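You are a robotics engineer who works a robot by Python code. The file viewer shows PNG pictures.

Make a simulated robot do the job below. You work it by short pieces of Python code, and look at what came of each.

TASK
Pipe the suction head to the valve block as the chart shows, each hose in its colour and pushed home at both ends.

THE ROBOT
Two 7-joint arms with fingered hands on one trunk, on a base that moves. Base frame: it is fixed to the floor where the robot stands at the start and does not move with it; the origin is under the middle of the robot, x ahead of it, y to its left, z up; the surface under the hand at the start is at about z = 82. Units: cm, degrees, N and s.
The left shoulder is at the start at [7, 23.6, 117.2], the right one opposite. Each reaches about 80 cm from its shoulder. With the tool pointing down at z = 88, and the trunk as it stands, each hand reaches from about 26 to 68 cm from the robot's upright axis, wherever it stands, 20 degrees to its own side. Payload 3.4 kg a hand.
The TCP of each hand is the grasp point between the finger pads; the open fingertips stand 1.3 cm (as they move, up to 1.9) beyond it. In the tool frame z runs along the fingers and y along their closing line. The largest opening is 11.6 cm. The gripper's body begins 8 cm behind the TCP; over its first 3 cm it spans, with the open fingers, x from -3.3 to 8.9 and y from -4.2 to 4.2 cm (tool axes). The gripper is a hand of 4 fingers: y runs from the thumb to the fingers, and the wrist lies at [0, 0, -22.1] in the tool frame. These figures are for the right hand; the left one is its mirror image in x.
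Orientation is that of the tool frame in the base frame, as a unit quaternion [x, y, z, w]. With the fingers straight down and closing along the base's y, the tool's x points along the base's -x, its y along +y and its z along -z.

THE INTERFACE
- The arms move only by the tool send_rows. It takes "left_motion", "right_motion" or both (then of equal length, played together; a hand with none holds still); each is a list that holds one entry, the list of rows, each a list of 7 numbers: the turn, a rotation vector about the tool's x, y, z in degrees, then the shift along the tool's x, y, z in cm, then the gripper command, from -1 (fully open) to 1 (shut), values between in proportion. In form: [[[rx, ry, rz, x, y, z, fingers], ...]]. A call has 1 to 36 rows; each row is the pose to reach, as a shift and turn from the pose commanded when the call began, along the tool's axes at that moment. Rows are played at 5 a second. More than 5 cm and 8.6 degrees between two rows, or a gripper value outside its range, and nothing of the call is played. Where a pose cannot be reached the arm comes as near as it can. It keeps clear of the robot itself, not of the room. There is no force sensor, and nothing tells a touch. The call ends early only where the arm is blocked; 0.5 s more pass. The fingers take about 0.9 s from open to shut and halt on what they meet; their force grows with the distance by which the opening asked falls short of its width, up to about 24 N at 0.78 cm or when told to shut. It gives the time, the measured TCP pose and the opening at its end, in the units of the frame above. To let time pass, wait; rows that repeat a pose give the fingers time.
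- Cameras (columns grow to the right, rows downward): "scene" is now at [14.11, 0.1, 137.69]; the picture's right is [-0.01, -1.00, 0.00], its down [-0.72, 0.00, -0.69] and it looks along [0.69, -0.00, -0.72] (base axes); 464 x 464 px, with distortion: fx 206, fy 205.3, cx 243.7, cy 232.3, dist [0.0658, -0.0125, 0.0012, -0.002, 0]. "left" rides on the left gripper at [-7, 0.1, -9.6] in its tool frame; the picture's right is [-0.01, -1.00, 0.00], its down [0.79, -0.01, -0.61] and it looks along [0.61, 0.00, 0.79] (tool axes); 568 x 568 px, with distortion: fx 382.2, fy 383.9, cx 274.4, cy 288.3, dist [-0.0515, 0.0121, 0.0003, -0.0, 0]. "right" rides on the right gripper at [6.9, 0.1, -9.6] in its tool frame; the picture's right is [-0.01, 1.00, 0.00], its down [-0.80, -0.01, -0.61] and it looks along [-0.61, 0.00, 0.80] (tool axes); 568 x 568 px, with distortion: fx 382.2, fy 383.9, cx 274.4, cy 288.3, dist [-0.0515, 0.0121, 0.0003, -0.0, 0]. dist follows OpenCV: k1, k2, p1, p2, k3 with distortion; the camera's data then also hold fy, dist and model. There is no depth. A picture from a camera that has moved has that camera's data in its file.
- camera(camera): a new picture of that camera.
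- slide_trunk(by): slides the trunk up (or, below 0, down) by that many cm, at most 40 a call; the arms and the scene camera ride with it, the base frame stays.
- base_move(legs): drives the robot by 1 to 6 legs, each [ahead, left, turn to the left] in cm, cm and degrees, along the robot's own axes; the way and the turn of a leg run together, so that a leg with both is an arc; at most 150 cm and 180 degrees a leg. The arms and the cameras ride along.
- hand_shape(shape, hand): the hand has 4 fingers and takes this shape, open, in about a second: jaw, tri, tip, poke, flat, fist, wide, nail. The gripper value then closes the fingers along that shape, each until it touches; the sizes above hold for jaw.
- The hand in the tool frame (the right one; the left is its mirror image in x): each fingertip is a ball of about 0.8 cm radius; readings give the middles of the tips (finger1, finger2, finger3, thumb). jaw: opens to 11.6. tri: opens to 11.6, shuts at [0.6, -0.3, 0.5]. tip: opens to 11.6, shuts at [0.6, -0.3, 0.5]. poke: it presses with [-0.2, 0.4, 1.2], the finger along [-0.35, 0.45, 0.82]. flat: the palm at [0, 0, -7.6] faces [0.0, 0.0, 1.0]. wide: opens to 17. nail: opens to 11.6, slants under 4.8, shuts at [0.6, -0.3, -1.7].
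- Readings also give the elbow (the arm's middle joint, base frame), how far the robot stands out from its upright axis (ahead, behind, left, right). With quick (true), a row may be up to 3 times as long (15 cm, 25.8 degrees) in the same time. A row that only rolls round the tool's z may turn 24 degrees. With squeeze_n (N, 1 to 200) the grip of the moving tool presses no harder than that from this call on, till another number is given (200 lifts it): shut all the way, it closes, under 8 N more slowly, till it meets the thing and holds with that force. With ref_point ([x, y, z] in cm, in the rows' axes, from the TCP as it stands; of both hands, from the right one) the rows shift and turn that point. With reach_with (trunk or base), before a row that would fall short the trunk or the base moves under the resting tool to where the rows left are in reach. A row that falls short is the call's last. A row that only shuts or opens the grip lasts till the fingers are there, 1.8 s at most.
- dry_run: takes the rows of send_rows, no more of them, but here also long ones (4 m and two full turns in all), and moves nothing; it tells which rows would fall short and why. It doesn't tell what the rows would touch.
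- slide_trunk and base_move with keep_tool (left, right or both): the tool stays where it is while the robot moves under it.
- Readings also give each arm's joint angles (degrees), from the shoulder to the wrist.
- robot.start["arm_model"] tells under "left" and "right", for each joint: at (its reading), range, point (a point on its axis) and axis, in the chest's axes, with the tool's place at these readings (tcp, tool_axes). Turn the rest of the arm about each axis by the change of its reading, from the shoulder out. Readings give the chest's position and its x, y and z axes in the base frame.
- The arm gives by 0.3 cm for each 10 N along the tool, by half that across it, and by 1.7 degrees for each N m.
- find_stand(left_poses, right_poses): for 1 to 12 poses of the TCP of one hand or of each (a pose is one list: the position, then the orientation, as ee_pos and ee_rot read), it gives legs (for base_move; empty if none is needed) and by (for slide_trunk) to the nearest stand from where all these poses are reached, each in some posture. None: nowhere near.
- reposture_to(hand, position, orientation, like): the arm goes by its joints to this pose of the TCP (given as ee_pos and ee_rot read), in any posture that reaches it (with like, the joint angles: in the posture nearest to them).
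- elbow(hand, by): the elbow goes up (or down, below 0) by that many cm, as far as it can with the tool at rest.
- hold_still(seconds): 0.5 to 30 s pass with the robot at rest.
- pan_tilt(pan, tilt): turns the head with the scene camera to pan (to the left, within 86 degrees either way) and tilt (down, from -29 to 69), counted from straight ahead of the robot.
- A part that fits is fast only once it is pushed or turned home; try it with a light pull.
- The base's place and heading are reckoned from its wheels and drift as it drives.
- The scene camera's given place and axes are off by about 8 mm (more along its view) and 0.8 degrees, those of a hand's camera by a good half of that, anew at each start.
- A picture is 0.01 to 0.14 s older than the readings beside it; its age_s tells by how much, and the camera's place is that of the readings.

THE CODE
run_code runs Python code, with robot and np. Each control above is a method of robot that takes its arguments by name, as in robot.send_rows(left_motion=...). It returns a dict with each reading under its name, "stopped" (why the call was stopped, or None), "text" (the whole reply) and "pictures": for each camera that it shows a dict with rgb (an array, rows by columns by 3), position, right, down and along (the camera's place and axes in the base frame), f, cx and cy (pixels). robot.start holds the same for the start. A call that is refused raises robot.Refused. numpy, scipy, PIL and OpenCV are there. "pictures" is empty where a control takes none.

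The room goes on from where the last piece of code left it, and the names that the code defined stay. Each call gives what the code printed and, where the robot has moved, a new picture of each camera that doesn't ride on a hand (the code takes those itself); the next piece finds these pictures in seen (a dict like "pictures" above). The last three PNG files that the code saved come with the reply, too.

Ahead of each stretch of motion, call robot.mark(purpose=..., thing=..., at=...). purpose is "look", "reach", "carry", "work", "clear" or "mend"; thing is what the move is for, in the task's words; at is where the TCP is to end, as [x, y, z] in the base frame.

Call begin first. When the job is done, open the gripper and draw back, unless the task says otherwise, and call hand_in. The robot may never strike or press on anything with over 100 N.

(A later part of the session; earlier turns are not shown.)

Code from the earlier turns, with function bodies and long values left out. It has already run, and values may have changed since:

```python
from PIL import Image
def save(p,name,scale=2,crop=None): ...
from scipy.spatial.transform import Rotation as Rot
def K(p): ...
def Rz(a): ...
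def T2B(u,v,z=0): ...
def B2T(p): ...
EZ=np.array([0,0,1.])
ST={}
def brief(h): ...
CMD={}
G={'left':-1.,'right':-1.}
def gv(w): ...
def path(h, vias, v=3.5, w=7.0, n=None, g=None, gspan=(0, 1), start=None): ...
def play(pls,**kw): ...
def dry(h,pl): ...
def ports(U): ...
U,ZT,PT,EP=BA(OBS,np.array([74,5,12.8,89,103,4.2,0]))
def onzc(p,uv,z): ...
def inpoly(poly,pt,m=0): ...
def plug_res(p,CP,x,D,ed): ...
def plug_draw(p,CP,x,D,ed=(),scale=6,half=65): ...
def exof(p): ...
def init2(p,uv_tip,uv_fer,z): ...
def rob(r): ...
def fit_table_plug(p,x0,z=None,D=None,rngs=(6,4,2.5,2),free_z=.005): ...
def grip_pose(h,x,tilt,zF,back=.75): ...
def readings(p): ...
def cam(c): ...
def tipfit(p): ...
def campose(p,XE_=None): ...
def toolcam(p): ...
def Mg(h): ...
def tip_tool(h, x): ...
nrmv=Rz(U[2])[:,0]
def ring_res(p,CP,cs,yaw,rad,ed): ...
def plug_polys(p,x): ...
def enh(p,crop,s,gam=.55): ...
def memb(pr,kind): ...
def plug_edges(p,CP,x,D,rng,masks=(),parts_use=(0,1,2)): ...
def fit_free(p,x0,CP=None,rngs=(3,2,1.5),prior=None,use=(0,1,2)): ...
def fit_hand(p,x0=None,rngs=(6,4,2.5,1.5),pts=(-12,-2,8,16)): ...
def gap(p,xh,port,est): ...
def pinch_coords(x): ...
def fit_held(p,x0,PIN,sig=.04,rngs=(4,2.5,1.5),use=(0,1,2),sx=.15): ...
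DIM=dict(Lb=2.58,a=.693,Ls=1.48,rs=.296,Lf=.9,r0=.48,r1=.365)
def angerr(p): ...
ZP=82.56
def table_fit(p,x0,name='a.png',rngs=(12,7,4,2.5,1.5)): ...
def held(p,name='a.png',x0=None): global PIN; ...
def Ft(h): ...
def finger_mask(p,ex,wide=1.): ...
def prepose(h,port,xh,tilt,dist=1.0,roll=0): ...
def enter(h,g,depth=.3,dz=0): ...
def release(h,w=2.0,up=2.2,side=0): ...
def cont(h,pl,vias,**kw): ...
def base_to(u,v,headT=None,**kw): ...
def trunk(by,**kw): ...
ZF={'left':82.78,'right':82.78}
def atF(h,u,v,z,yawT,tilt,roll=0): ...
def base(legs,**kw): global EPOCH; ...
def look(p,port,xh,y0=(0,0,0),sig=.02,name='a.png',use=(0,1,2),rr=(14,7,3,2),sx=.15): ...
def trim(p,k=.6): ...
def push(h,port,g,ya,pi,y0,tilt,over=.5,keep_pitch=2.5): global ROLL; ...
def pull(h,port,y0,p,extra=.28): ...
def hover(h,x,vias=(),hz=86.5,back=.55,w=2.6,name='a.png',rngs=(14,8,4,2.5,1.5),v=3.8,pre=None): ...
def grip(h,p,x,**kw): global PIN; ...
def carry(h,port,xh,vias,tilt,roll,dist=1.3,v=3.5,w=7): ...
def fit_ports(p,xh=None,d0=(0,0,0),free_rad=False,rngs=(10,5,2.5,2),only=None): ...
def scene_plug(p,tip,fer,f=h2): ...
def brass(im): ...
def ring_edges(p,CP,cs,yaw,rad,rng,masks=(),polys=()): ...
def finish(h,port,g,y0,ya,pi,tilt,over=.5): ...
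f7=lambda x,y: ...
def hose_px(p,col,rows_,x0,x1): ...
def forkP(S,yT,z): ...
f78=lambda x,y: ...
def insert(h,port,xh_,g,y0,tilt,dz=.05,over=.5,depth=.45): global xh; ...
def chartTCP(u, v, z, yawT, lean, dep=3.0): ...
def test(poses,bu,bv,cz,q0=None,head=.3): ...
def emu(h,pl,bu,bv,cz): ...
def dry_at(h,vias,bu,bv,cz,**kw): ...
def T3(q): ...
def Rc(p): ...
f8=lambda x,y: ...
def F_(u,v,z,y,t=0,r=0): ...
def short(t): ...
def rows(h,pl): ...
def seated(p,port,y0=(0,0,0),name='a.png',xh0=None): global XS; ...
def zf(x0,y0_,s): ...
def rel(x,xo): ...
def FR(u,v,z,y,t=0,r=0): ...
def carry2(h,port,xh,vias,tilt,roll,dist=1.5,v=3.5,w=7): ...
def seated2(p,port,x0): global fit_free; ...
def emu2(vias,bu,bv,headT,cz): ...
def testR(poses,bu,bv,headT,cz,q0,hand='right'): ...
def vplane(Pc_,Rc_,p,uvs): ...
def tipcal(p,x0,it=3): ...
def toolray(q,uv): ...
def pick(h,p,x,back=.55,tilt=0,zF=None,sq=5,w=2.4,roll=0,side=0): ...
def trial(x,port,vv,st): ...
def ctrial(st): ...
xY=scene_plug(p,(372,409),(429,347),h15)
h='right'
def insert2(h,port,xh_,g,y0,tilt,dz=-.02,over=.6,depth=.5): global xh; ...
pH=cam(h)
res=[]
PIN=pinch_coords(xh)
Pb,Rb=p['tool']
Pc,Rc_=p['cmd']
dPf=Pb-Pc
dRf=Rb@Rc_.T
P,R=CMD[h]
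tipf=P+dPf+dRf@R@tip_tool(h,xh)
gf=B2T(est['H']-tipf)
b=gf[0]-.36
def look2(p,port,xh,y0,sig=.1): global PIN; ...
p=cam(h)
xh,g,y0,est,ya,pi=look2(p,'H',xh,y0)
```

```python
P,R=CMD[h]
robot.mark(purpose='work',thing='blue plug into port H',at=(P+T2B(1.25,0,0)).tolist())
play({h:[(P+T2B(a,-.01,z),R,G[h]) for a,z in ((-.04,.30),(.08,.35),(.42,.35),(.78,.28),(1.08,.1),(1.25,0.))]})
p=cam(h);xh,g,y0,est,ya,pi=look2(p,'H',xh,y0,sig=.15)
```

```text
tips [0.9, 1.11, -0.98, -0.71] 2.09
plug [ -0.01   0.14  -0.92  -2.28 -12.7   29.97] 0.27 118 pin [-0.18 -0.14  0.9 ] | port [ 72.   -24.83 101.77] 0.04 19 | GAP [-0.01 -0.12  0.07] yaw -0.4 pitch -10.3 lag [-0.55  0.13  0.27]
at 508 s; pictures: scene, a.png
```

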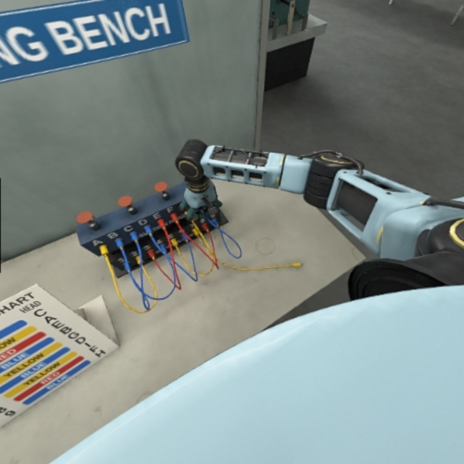

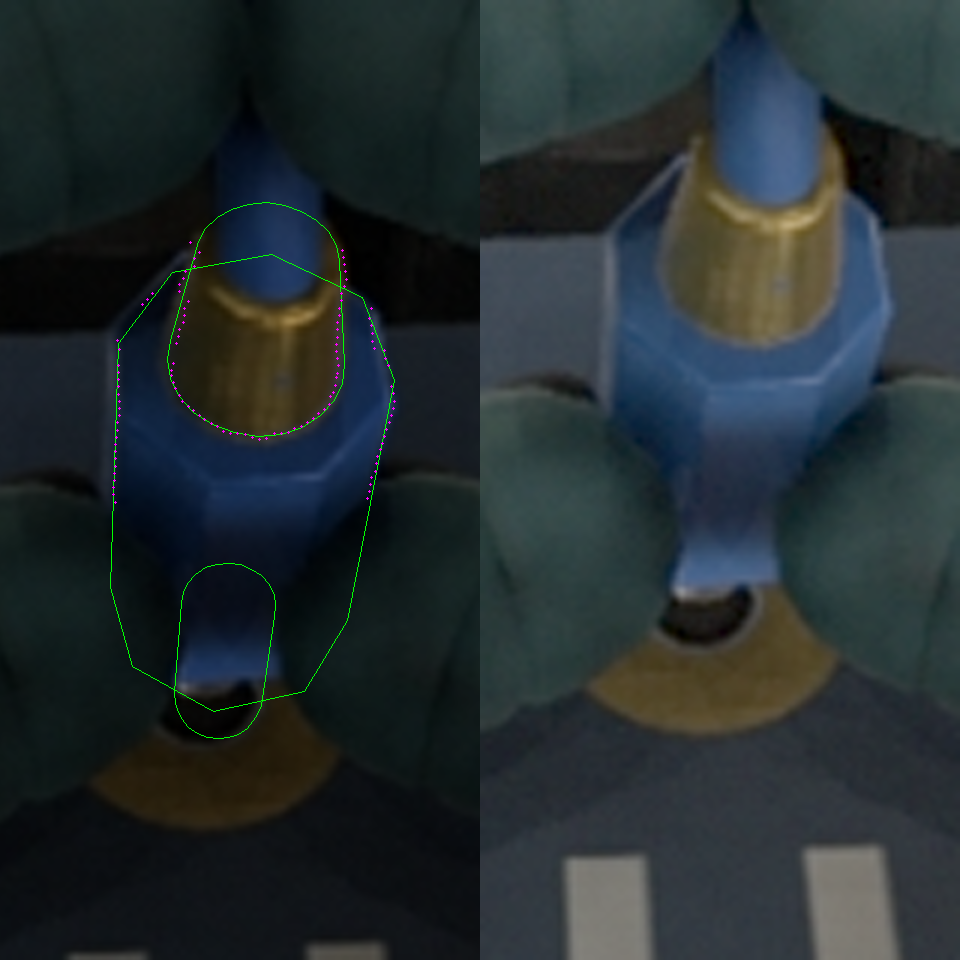

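```python
pH=p;res=[]
print(ST['right_fingertips'])
for x0 in ([-.1,0.1,-.9,-2,-20,0],[-.3,0.1,-.8,-2,-16,0],[0,0.1,-1.0,-2,-25,0],[-.2,0.1,-.95,-2,-13,0]):
    xf,ed,e=fit_free(pH,np.array(x0,float),toolcam(pH),(6,4,2.5,1.5),lambda y:np.r_[(y[2]-x0[2])/.3],(0,2))
    gg,ya_,pi_=gap(pH,xf,'H',est);print(xf,round(e,2),len(ed),'pin',pinch_coords(xf),'GAP',B2T(gg),round(pi_,1))
    res.append((pH,xf,ed))
Image.fromarray(np.hstack([plug_draw(a,toolcam(a),b,DIM,c,6,70)[:,220:-220] for a,b,c in res])).save('b.png')
save(pH,'r.png',1.5)
Sx=cam('scene');Image.fromarray(enh(Sx,(150,150,270,270),7,.7)).save('s.png')
```

```text
[[1.93, 0.9, -1.77], [-1.97, 1.11, -1.87], [-1.89, -0.98, -1.89], [1.92, -0.71, -1.78]]
[ -0.21   0.13  -0.85  -2.43 -16.81  -6.96] 0.18 138 pin [-0.04 -0.12  0.87] GAP [ 0.22 -0.11  0.19] -14.5
[ -0.22   0.13  -0.84  -2.36 -16.87  -6.69] 0.17 136 pin [-0.03 -0.12  0.87] GAP [ 0.24 -0.11  0.18] -14.5
[ -0.21   0.13  -0.85  -2.47 -16.81  -6.78] 0.16 140 pin [-0.04 -0.12  0.87] GAP [ 0.23 -0.11  0.19] -14.5
[ -0.21   0.13  -0.84  -2.4  -16.85  -6.81] 0.18 136 pin [-0.04 -0.12  0.87] GAP [ 0.23 -0.11  0.19] -14.5
at 508 s; pictures: b.png, r.png, s.png
```

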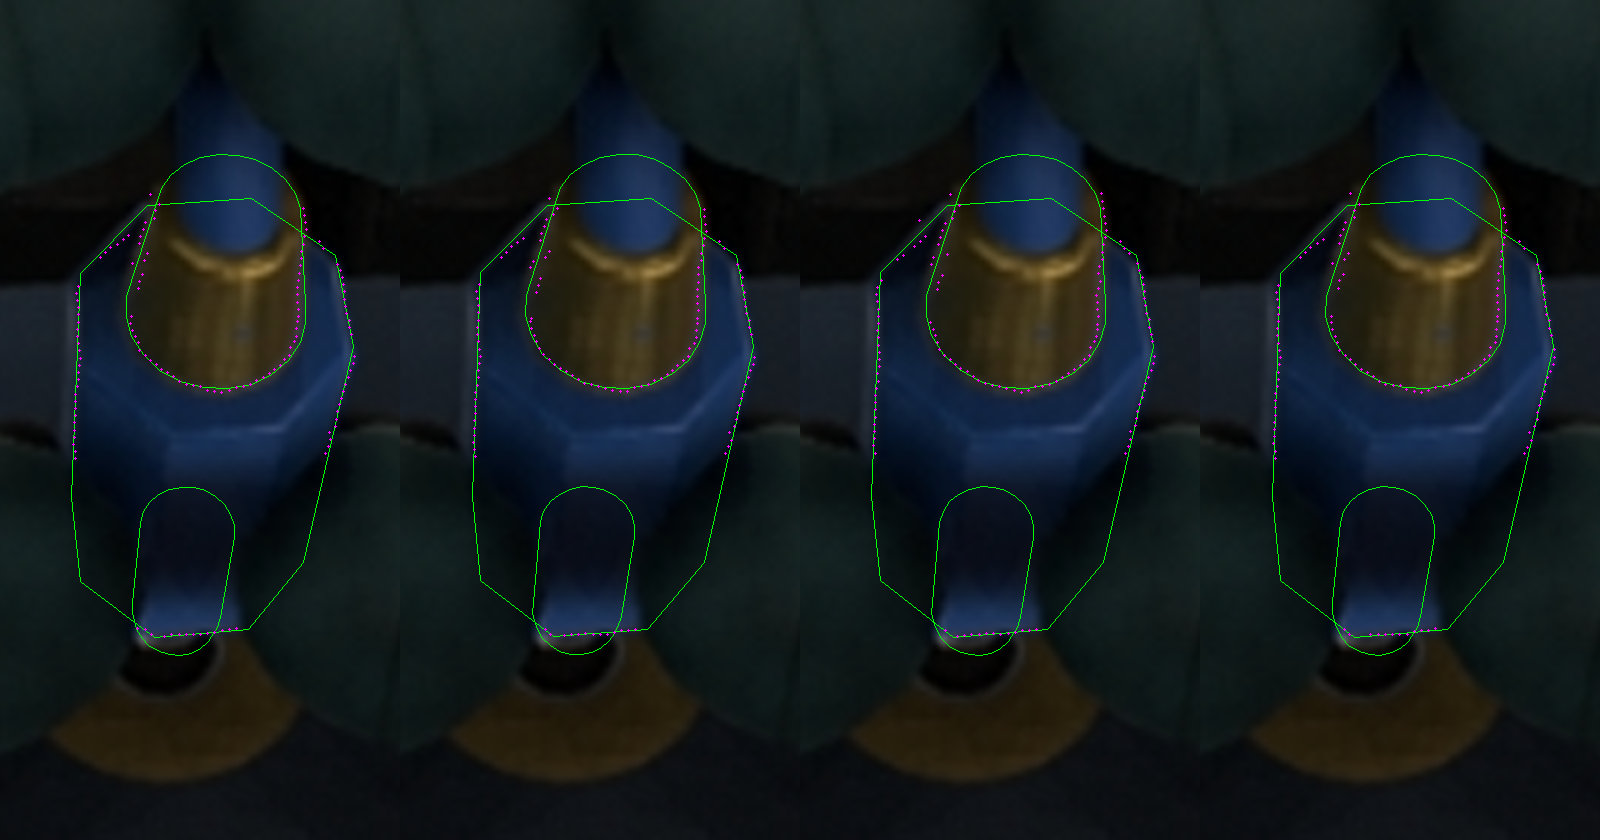

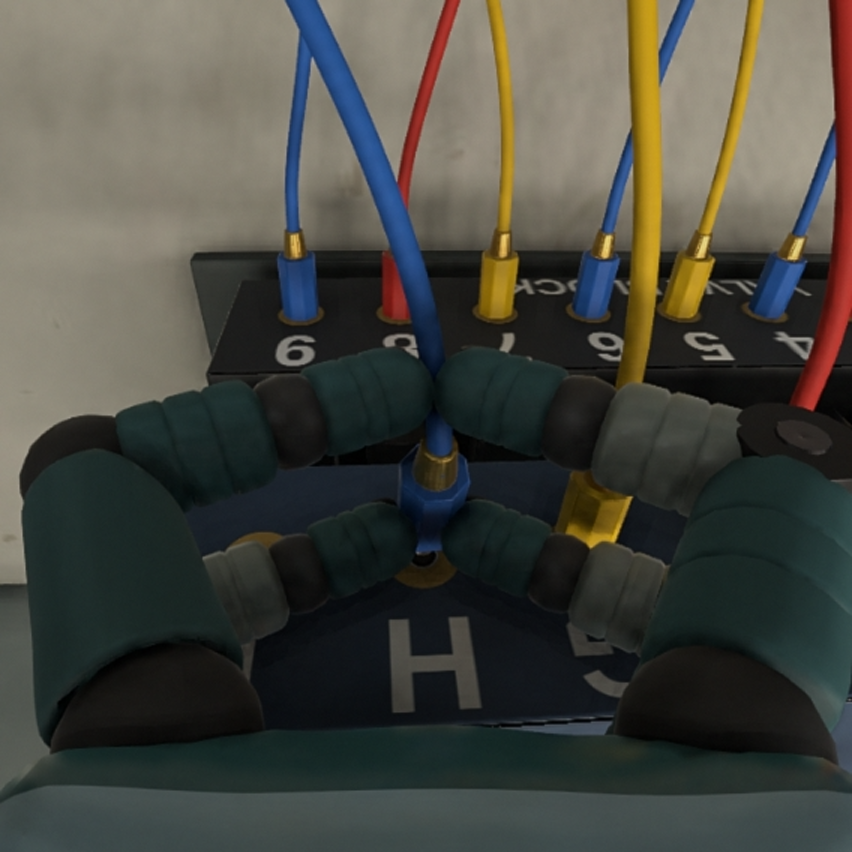

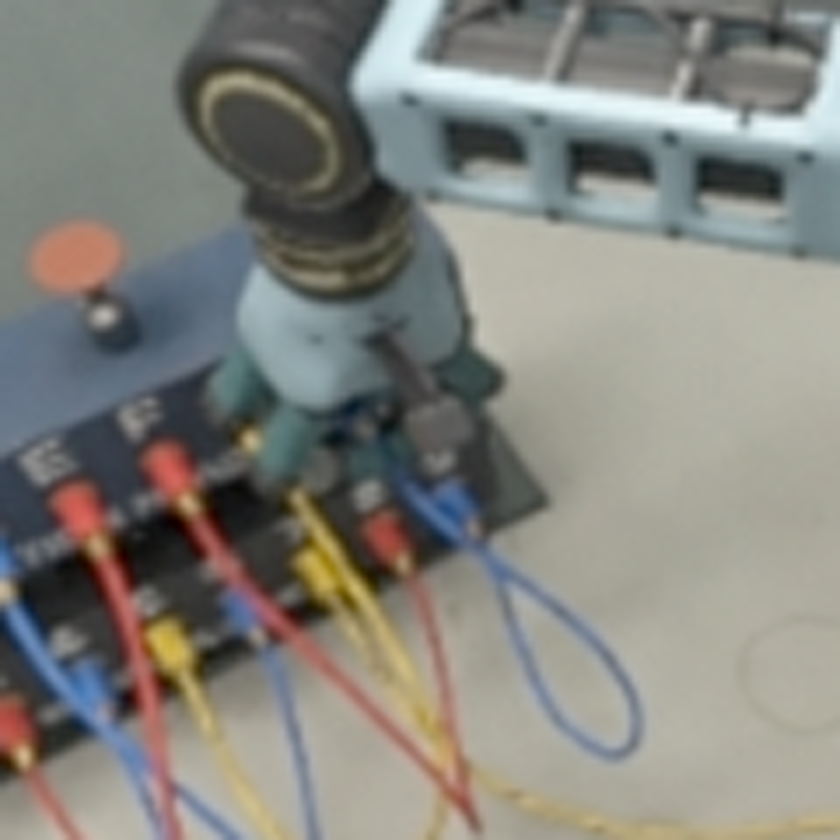

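```python
xh=res[2][1].copy()
P,R=CMD[h];print(B2T(P),B2T(P+R@Ft(h)),'lag',B2T(pH['tool'][0]-P))
print(ZF)
# present course of the yellow hose on the table
for px in [(228,266),(250,270),(275,268),(298,265)]: print(B2T(onzc(Sx,px,82.3)))
```

```text
[ 68.28 -24.94 100.99] [ 70.12 -25.04 102.77] lag [-0.55  0.13  0.27]
{'left': 82.78, 'right': 82.78}
[ 54.93 -25.49  82.3 ]
[ 49.13 -31.68  82.3 ]
[ 44.75 -40.1   82.3 ]
[ 41.09 -48.2   82.3 ]
at 508 s; pictures: none, as the robot has not moved
```

```python
P,R=CMD[h]
pre=[(P+T2B(a,.06,z),R,G[h]) for a,z in ((-.3,.15),(-.62,.3),(-1.2,.35))]
pl=cont(h,pre,[FR(64,-25.6,103,-6,2,3),FR(56,-27.5,101,-35),FR(48,-34,96.5,-72),FR(43.8,-45,89.5,-99),FR(43.6,-54,85.2,-108),FR(43.5,-55.8,83.7,-110)],v=3.8,w=7.5)
t=dry(h,pl);print(short(t),len(pl))
if t.startswith('every'):
    robot.mark(purpose='mend',thing='blue plug laid down for a new grip',at=pl[-1][0].tolist())
    play({h:pl});brief(h);print(ST['right_fingertips'])
    p=cam(h);save(p,'r.png',1.5);print('lag',B2T(readings(p)[0]-CMD[h][0]))
```

```text
ok 23
right T [ 44.15 -54.09  82.02] q [ 10.  66. -60.  88.  59. -46.  42.] w 0.11 elbowT [ 24. -60. 127.] chest [19.11, -7.08, 139.3] base [18.46, -7.5, 8.8] t 512.9
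[[1.93, 0.9, -1.77], [-1.91, 1.03, -1.93], [-1.97, -0.86, -1.97], [1.87, -0.65, -1.67]]
lag [-0.   -0.08  0.12]
at 513 s; pictures: scene, r.png
```

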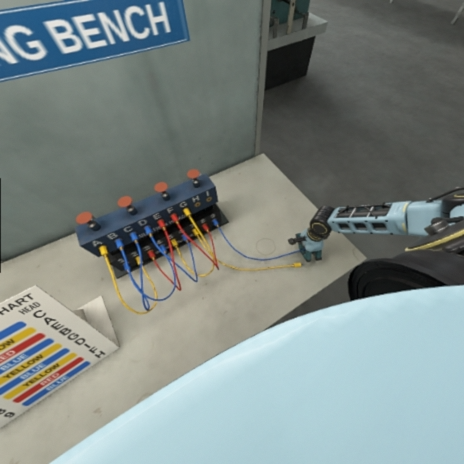

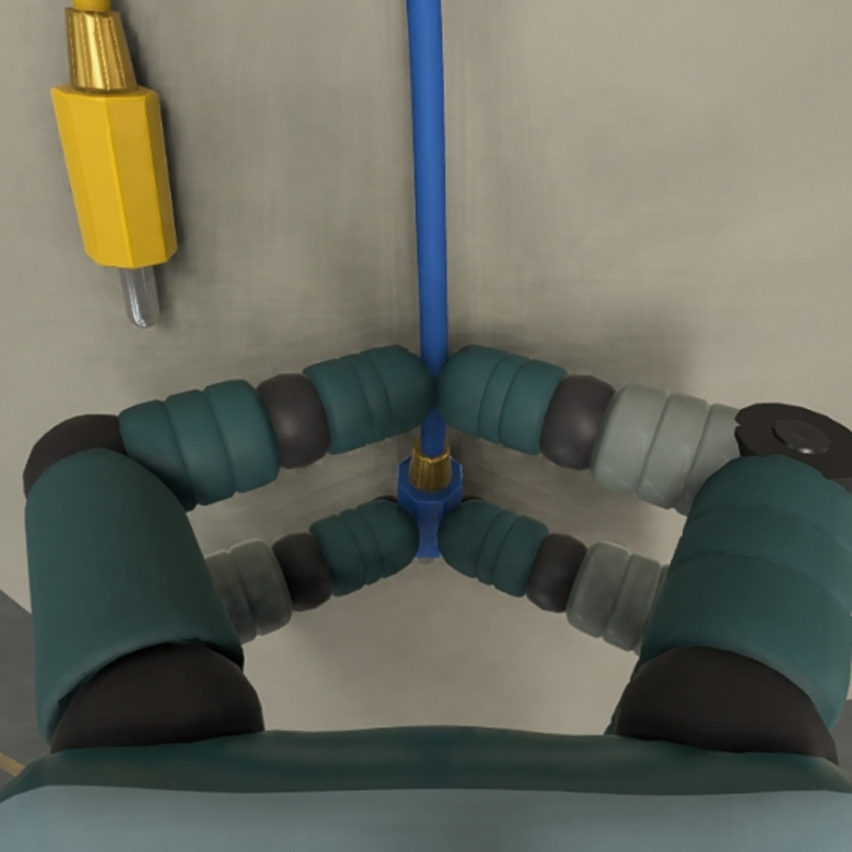

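```python
P,R=CMD[h]
play({h:[(P,R,gv(1.4)),(P,R,gv(2.6)),(P,R,gv(2.6))]})
Lp=cam(h);print('trim',trim(Lp,.5))
F=P+R@Ft(h);x=np.r_[F+Rz(-110+U[2])[:,0]*.0,-110+U[2],0,0];x[2]=ZP
x=table_fit(Lp,x,'a.png',(22,14,8,4,2.5,1.5))
```

```text
trim [ 0.09 -0.12  0.15]
plug T [ 42.85 -56.22  82.56] yawT -102.9 pitch -0.4 roll -1.1 res 0.21 219
at 515 s; pictures: scene, a.png
```

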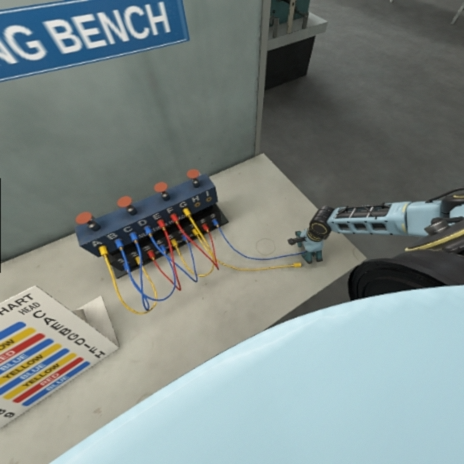

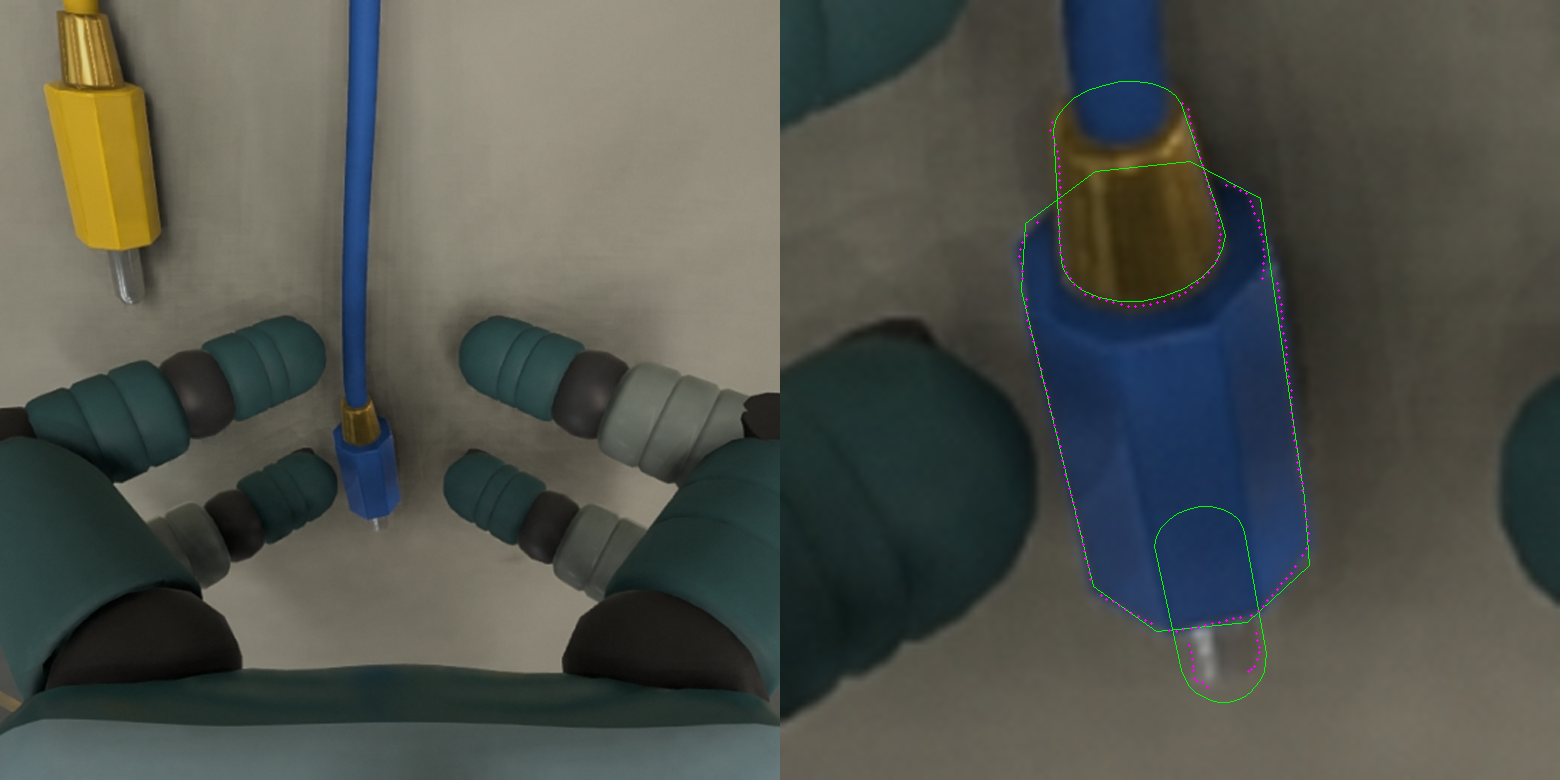

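```python
robot.mark(purpose='mend',thing='new grip on the blue plug',at=x[:3].tolist())
xh=grip(h,Lp,x)
print(ST['right_fingertips'])
```

```text
grip lag [0.14 0.03 0.15] tips [1.02, 1.4, -1.45, -0.98] free [ 0.72 -0.01 -0.39 -0.69 -1.24 -7.17] held [ 0.76 -0.01 -0.42 -0.72 -1.   -7.22] 193 0.24
[[1.8, 1.02, -1.72], [-1.9, 1.4, -1.84], [-1.87, -1.45, -1.81], [1.86, -0.98, -1.75]]
at 517 s; pictures: scene, b.png
```

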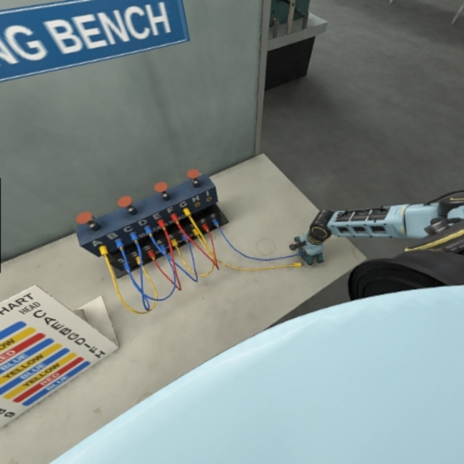

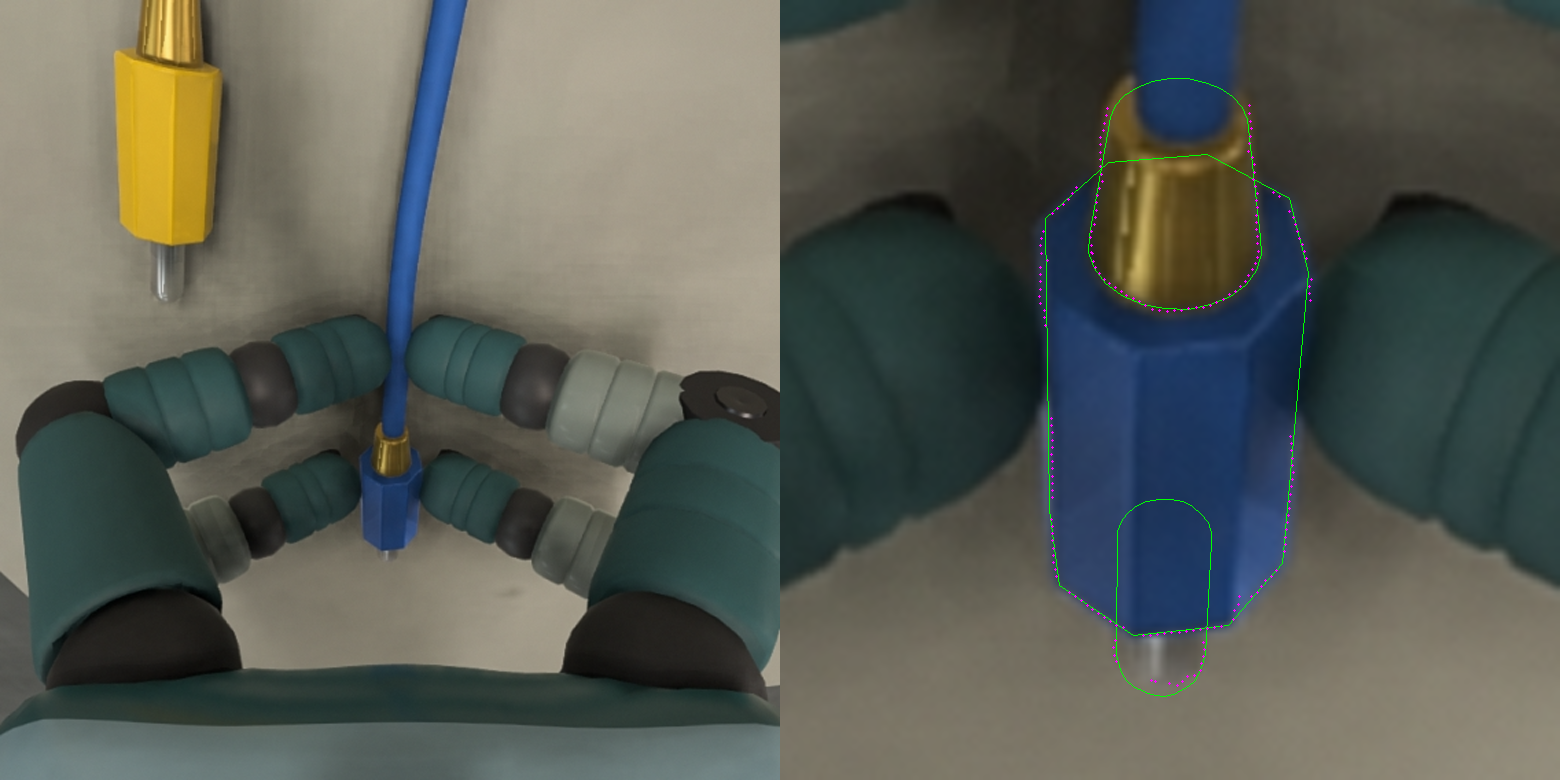

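```python
def carry2(h,port,xh,vias,tilt,roll,dist=1.5,v=3.5,w=7,up=.15):
    P,R=CMD[h];Pp,Rg=prepose(h,port,xh,tilt,dist,roll);Pp=Pp+EZ*up
    pl=path(h,[(P+EZ*1.6,R)]+list(vias)+[(Pp+T2B(-1,0,2.5),Rg),(Pp,Rg)],v=v,w=w);t=dry(h,pl)
    if not t.startswith('every'): print(t);raise RuntimeError('reach')
    play({h:pl});brief(h);print(ST[h+'_fingertips']);p=cam(h);out=look(p,port,xh,use=(0,2),name='b.png');out=look2(p,port,out[0],out[2],sig=.2);trim(p,.5);return p,out
robot.mark(purpose='carry',thing='blue plug to head port H',at=(ports(U)['H']-nrmv*6).tolist())
vH=[FR(43.2,-52.5,87.5,-102),FR(43,-43,94,-95),FR(49,-31,102,-66),FR(59,-25.5,106,-26)]
p,(xh,g,y0,est,ya,pi)=carry2(h,'H',xh,vH,4,4,dist=1.5)
```

```text
right T [ 65.67 -25.16 100.14] q [ 53.  28. -70.  86.  57. -83. -43.] w 0.44 elbowT [ 42. -47. 125.] chest [19.07, -7.05, 139.49] base [18.46, -7.5, 8.8] t 523.2
[[1.8, 1.02, -1.72], [-1.81, 1.31, -1.76], [-1.96, -1.31, -1.82], [1.94, -0.75, -1.73]]
plug [ 0.75 -0.02 -0.41 -0.44 -1.1  -9.73] 0.33 153 pin [-0.76  0.01  0.4 ] | port [ 71.75 -25.04 101.95] 0.06 71 | GAP [1.07 0.14 0.12] yaw 0.0 pitch 2.8 lag [ 0.07 -0.05 -0.2 ]
tips [1.02, 1.31, -1.31, -0.75] 2.62
plug [ 0.43 -0.02 -0.15 -0.48 -3.4  -9.06] 0.26 159 pin [-0.44  0.02  0.12] | port [ 71.75 -25.04 101.95] 0.07 71 | GAP [ 1.4   0.17 -0.02] yaw 0.1 pitch 0.5 lag [ 0.07 -0.05 -0.2 ]
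at 523 s; pictures: scene, b.png, a.png
```

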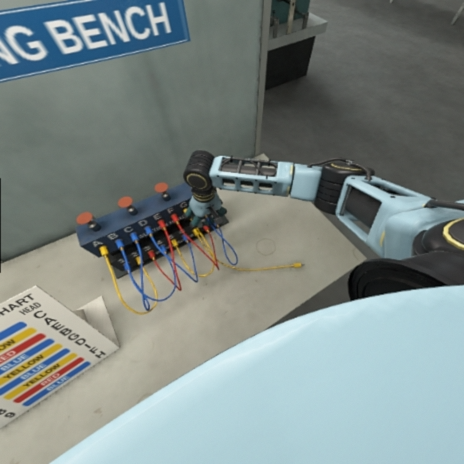

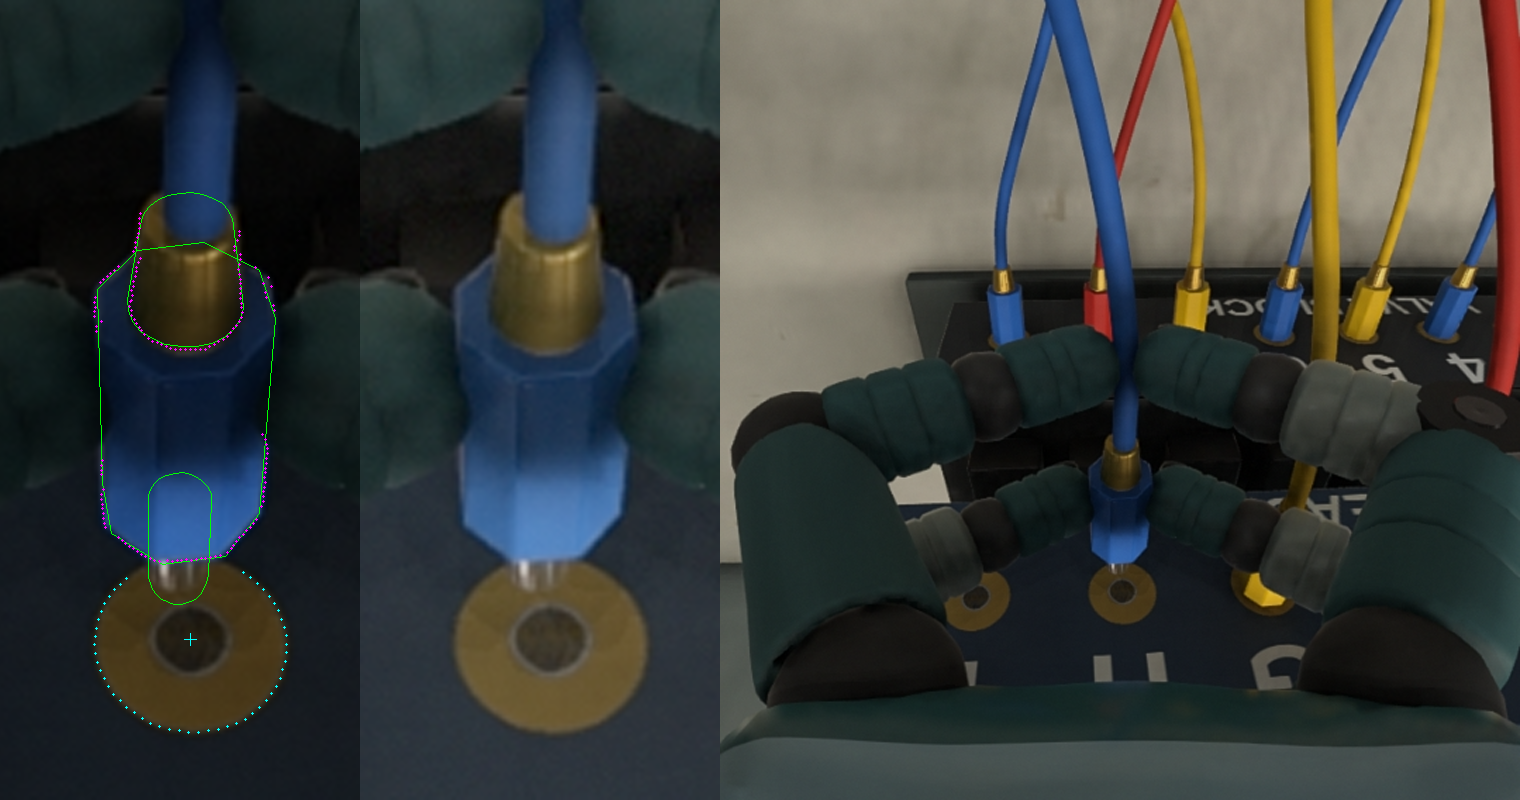

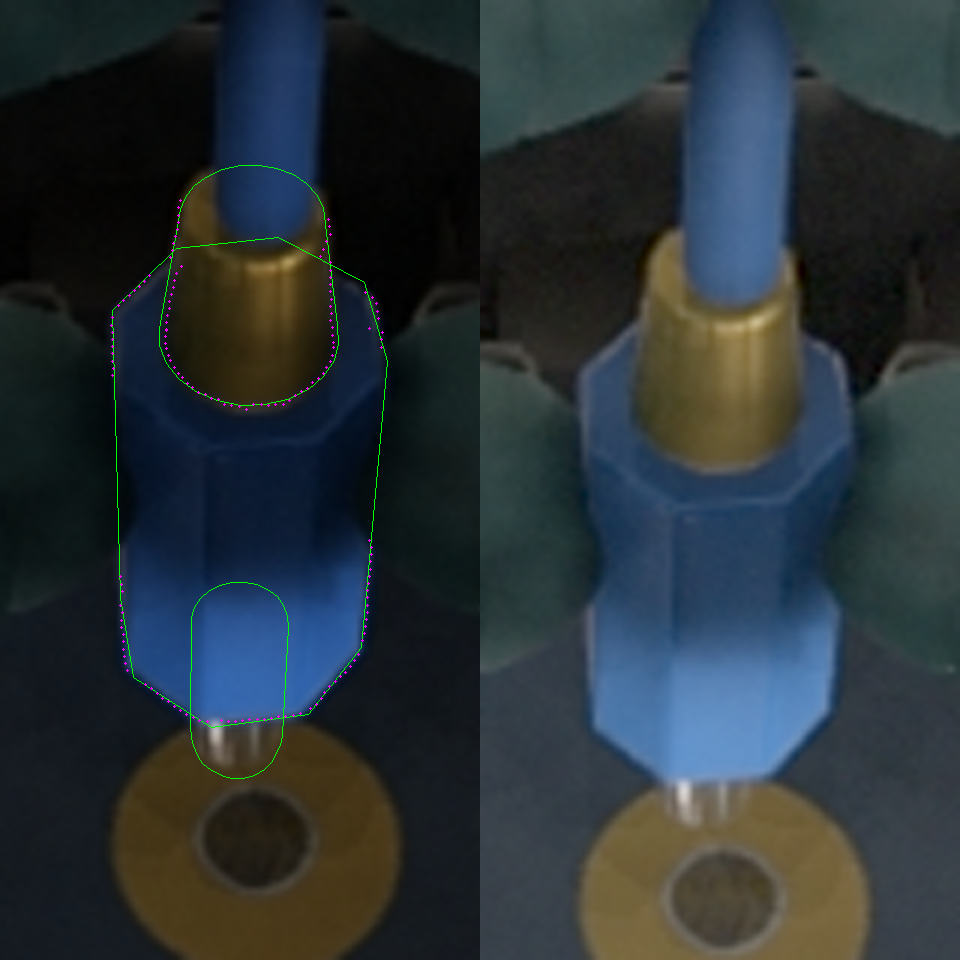

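```python
robot.mark(purpose='work',thing='blue plug into port H',at=(CMD[h][0]+T2B(2.4,.15,0)).tolist())
P,R=CMD[h]
play({h:[(P+T2B(.62*k,.15*f,.27*f),R,G[h]) for k,f in ((.35,.6),(.8,1),(1,1))]})
p=cam(h);ty=[t[1] for t in ST[h+'_fingertips']];print(ty)
for z0 in (-.41,-.27,-.15):
    xf,ed,e=fit_free(p,np.array([.43+(-.15-z0)*1.23,-.02,z0,-.5,-2.3,-9]),toolcam(p),(4,2.5,1.5),lambda y:np.r_[(y[2]-z0)/.01],(0,2))
    est,y_,red,e2=fit_ports(p,xf,y0,rngs=(8,4,2));gg,ya,pi=gap(p,xf,'H',est);print(xf,round(e,2),len(ed),'GAP',B2T(gg),round(ya,1),round(pi,1),B2T(est['H']))
    if z0==-.27: xh=xf;g=gg;ed0=ed
y0=y_[:3];PIN=pinch_coords(xh);print('lag',B2T(readings(p)[0]-CMD[h][0]))
Image.fromarray(np.hstack([plug_draw(p,toolcam(p),xh,DIM,ed0,6,80)[:,240:-240],enh(p,(245,280,325,440),6,.6)])).save('a.png')
```

```text
[1.02, 1.31, -1.31, -0.75]
[  0.74  -0.02  -0.41  -0.36  -1.71 -10.2 ] 0.34 156 GAP [ 0.53 -0.06 -0.12] 0.2 2.1 [ 71.85 -25.02 101.93]
[ 0.57 -0.02 -0.27 -0.35 -2.78 -9.12] 0.29 155 GAP [ 0.7  -0.05 -0.2 ] 0.3 1.0 [ 71.85 -25.02 101.93]
[ 0.43 -0.02 -0.15 -0.48 -3.73 -7.94] 0.28 157 GAP [ 0.86 -0.04 -0.27] 0.2 0.1 [ 71.85 -25.02 101.93]
lag [ 0.06  0.12 -0.06]
at 524 s; pictures: scene, a.png
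```

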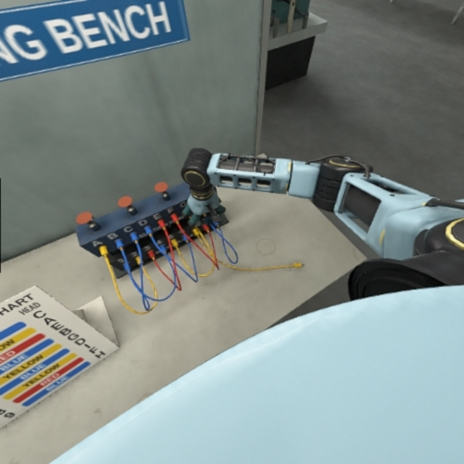

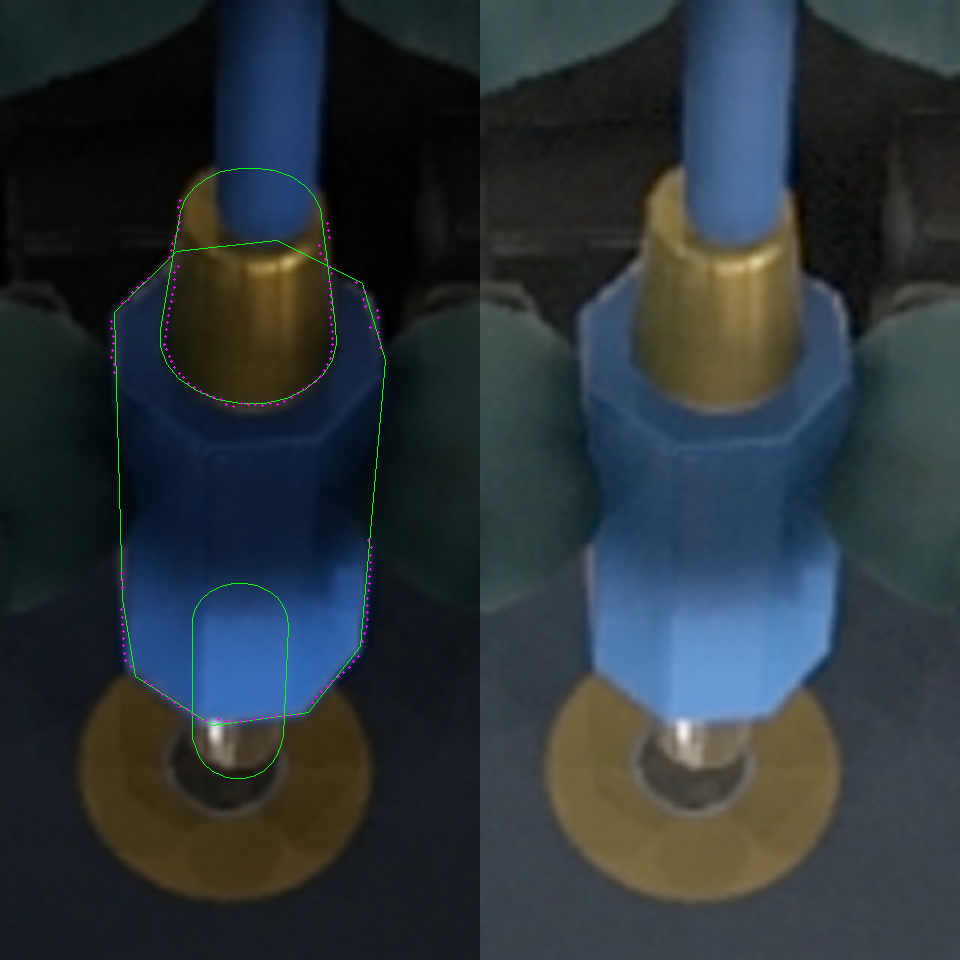

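```python
P,R=CMD[h]
play({h:[(P+T2B(a,b,z),R,G[h]) for a,b,z in ((.18,-.05,-.02),(.45,-.06,-.08),(.75,-.06,-.15),(1.0,-.06,-.19),(1.15,-.06,-.2))]})
p=cam(h);xh,g,y0,est,ya,pi=look2(p,'H',xh,y0,sig=.05)
```

```text
tips [1.02, 1.31, -1.31, -0.75] 2.62
plug [ 0.52 -0.02 -0.27 -0.14 -4.31 -8.51] 0.29 153 pin [-0.53  0.02  0.23] | port [ 71.94 -25.03 101.9 ] 0.05 40 | GAP [-0.18  0.01 -0.05] yaw 0.6 pitch -0.4 lag [-0.12  0.05  0.09]
at 525 s; pictures: scene, a.png
```

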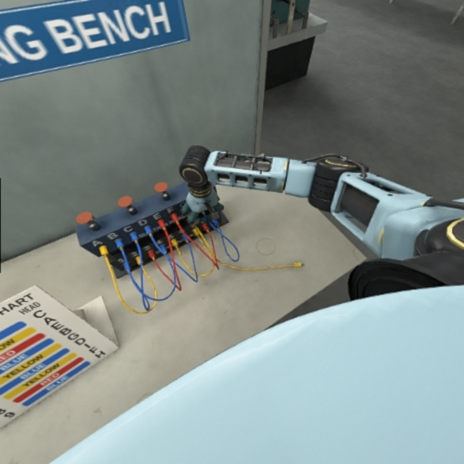

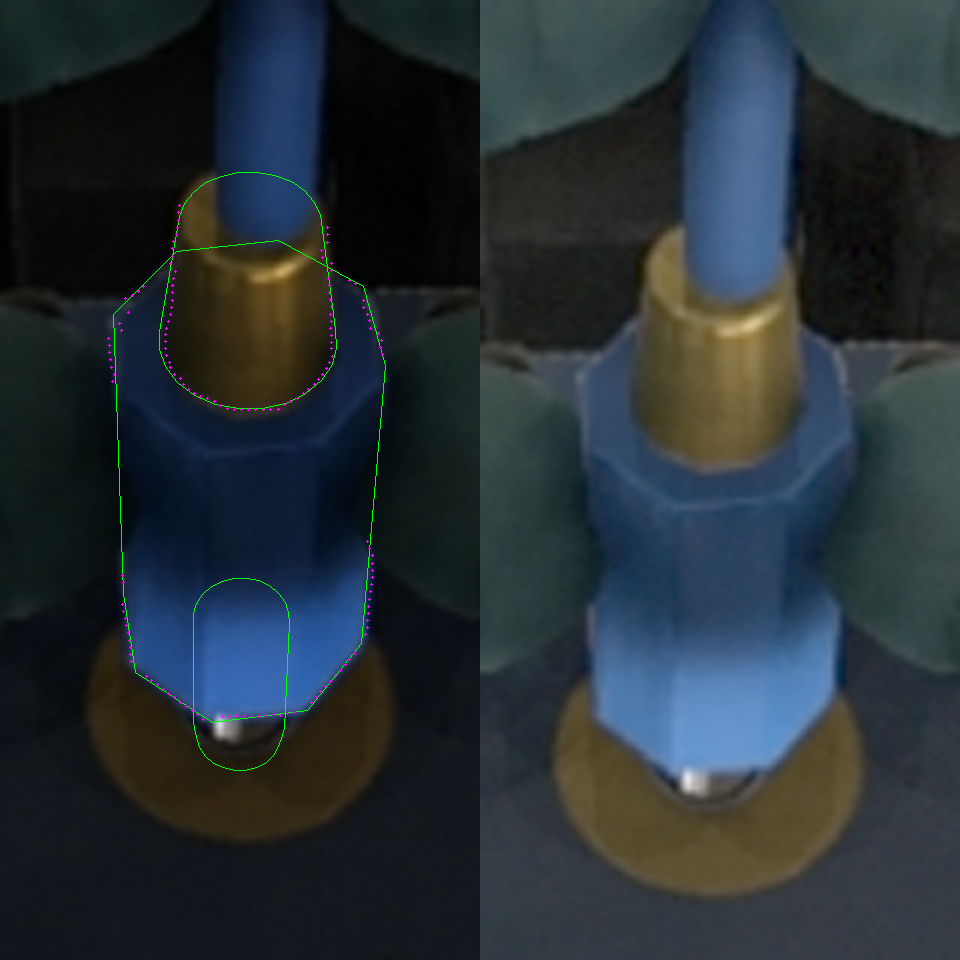

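```python
ok=finish(h,'H',g,y0,ya,pi,4,.6);print(ok,ST['right_fingertips'])
```

```text
DEPTH 1.19 side 0.00 36 plug [ 0.55 -0.01 -0.23 -1.61 -1.43 -8.01] 151 yaw -0.9 pitch 2.7 lag [-0.58  0.15 -0.12]
DEPTH 1.19 side 0.00 37 plug [ 0.63 -0.02 -0.22 -1.45 -1.29 -8.15] 150 yaw -0.9 pitch 2.6 lag [ 0.22  0.09 -0.02]
DONE H
True [[1.83, 0.8, -1.69], [-1.85, 1.23, -1.83], [-1.87, -1.24, -1.87], [1.89, -0.85, -1.79]]
at 528 s; pictures: scene, b.png, c.png
```

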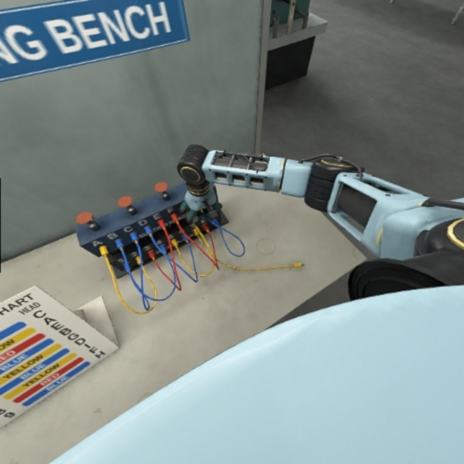

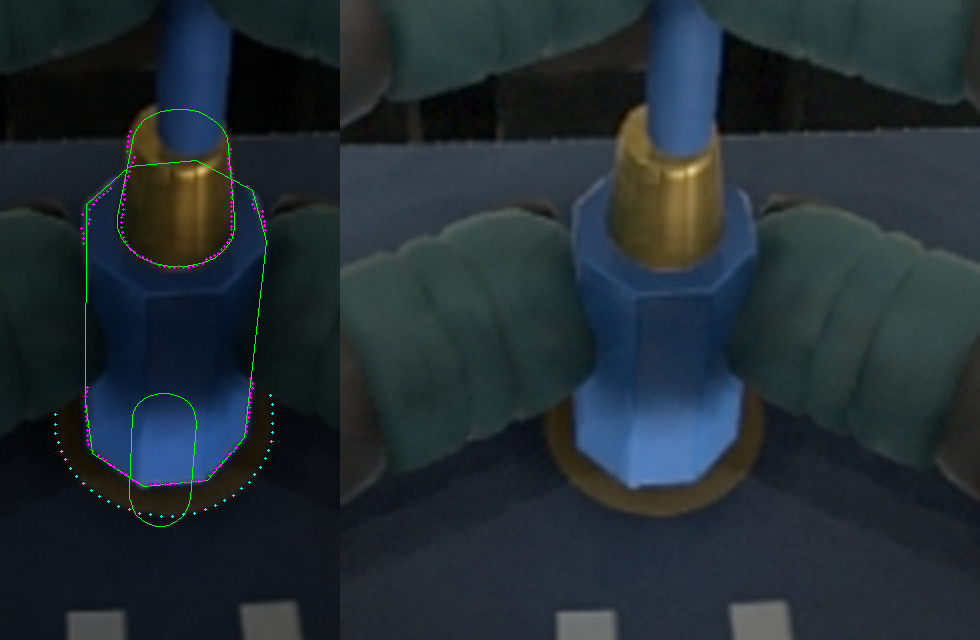

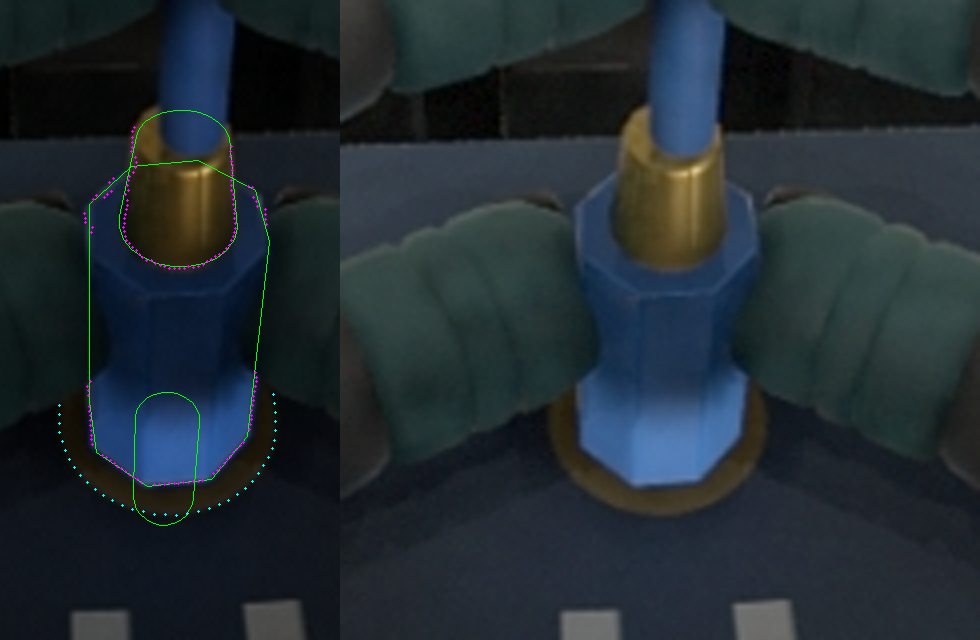

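```python
robot.mark(purpose='clear',thing='blue hose at head port H',at=(CMD[h][0]+EZ*2.2).tolist())
play({h:release(h,side=-.25)})
p=cam(h);save(p,'r.png',1.5)
COL='yellow'
robot.mark(purpose='reach',thing='free end of the yellow hose from valve 7',at=xY[:3].tolist())
Lp,x=hover(h,xY,vias=[FR(63.5,-27,106.5,-10,2,2),FR(53,-34,103.5,-55),FR(44,-43,94,-102)],rngs=(22,14,8,4,2.5,1.5),v=4.2)
print(B2T(x[:3]),x[3]-U[2],x)
```

```text
right T [ 42.43 -45.13  84.9 ] q [  8.  66. -61. 106.  45. -54.  68.] w 2.56 elbowT [ 24. -59. 126.] chest [18.98, -7.1, 139.32] base [18.46, -7.5, 8.8] t 534.0
trim [-0.01  0.01  0.1 ]
plug T [ 41.07 -47.47  82.56] yawT -116.6 pitch -0.1 roll 0.4 res 0.14 190
[ 41.07 -47.47  82.56] -116.57312384438086 [  50.74  -36.95   82.56 -103.5    -0.11    0.41]
at 534 s; pictures: scene, r.png, a.png
```

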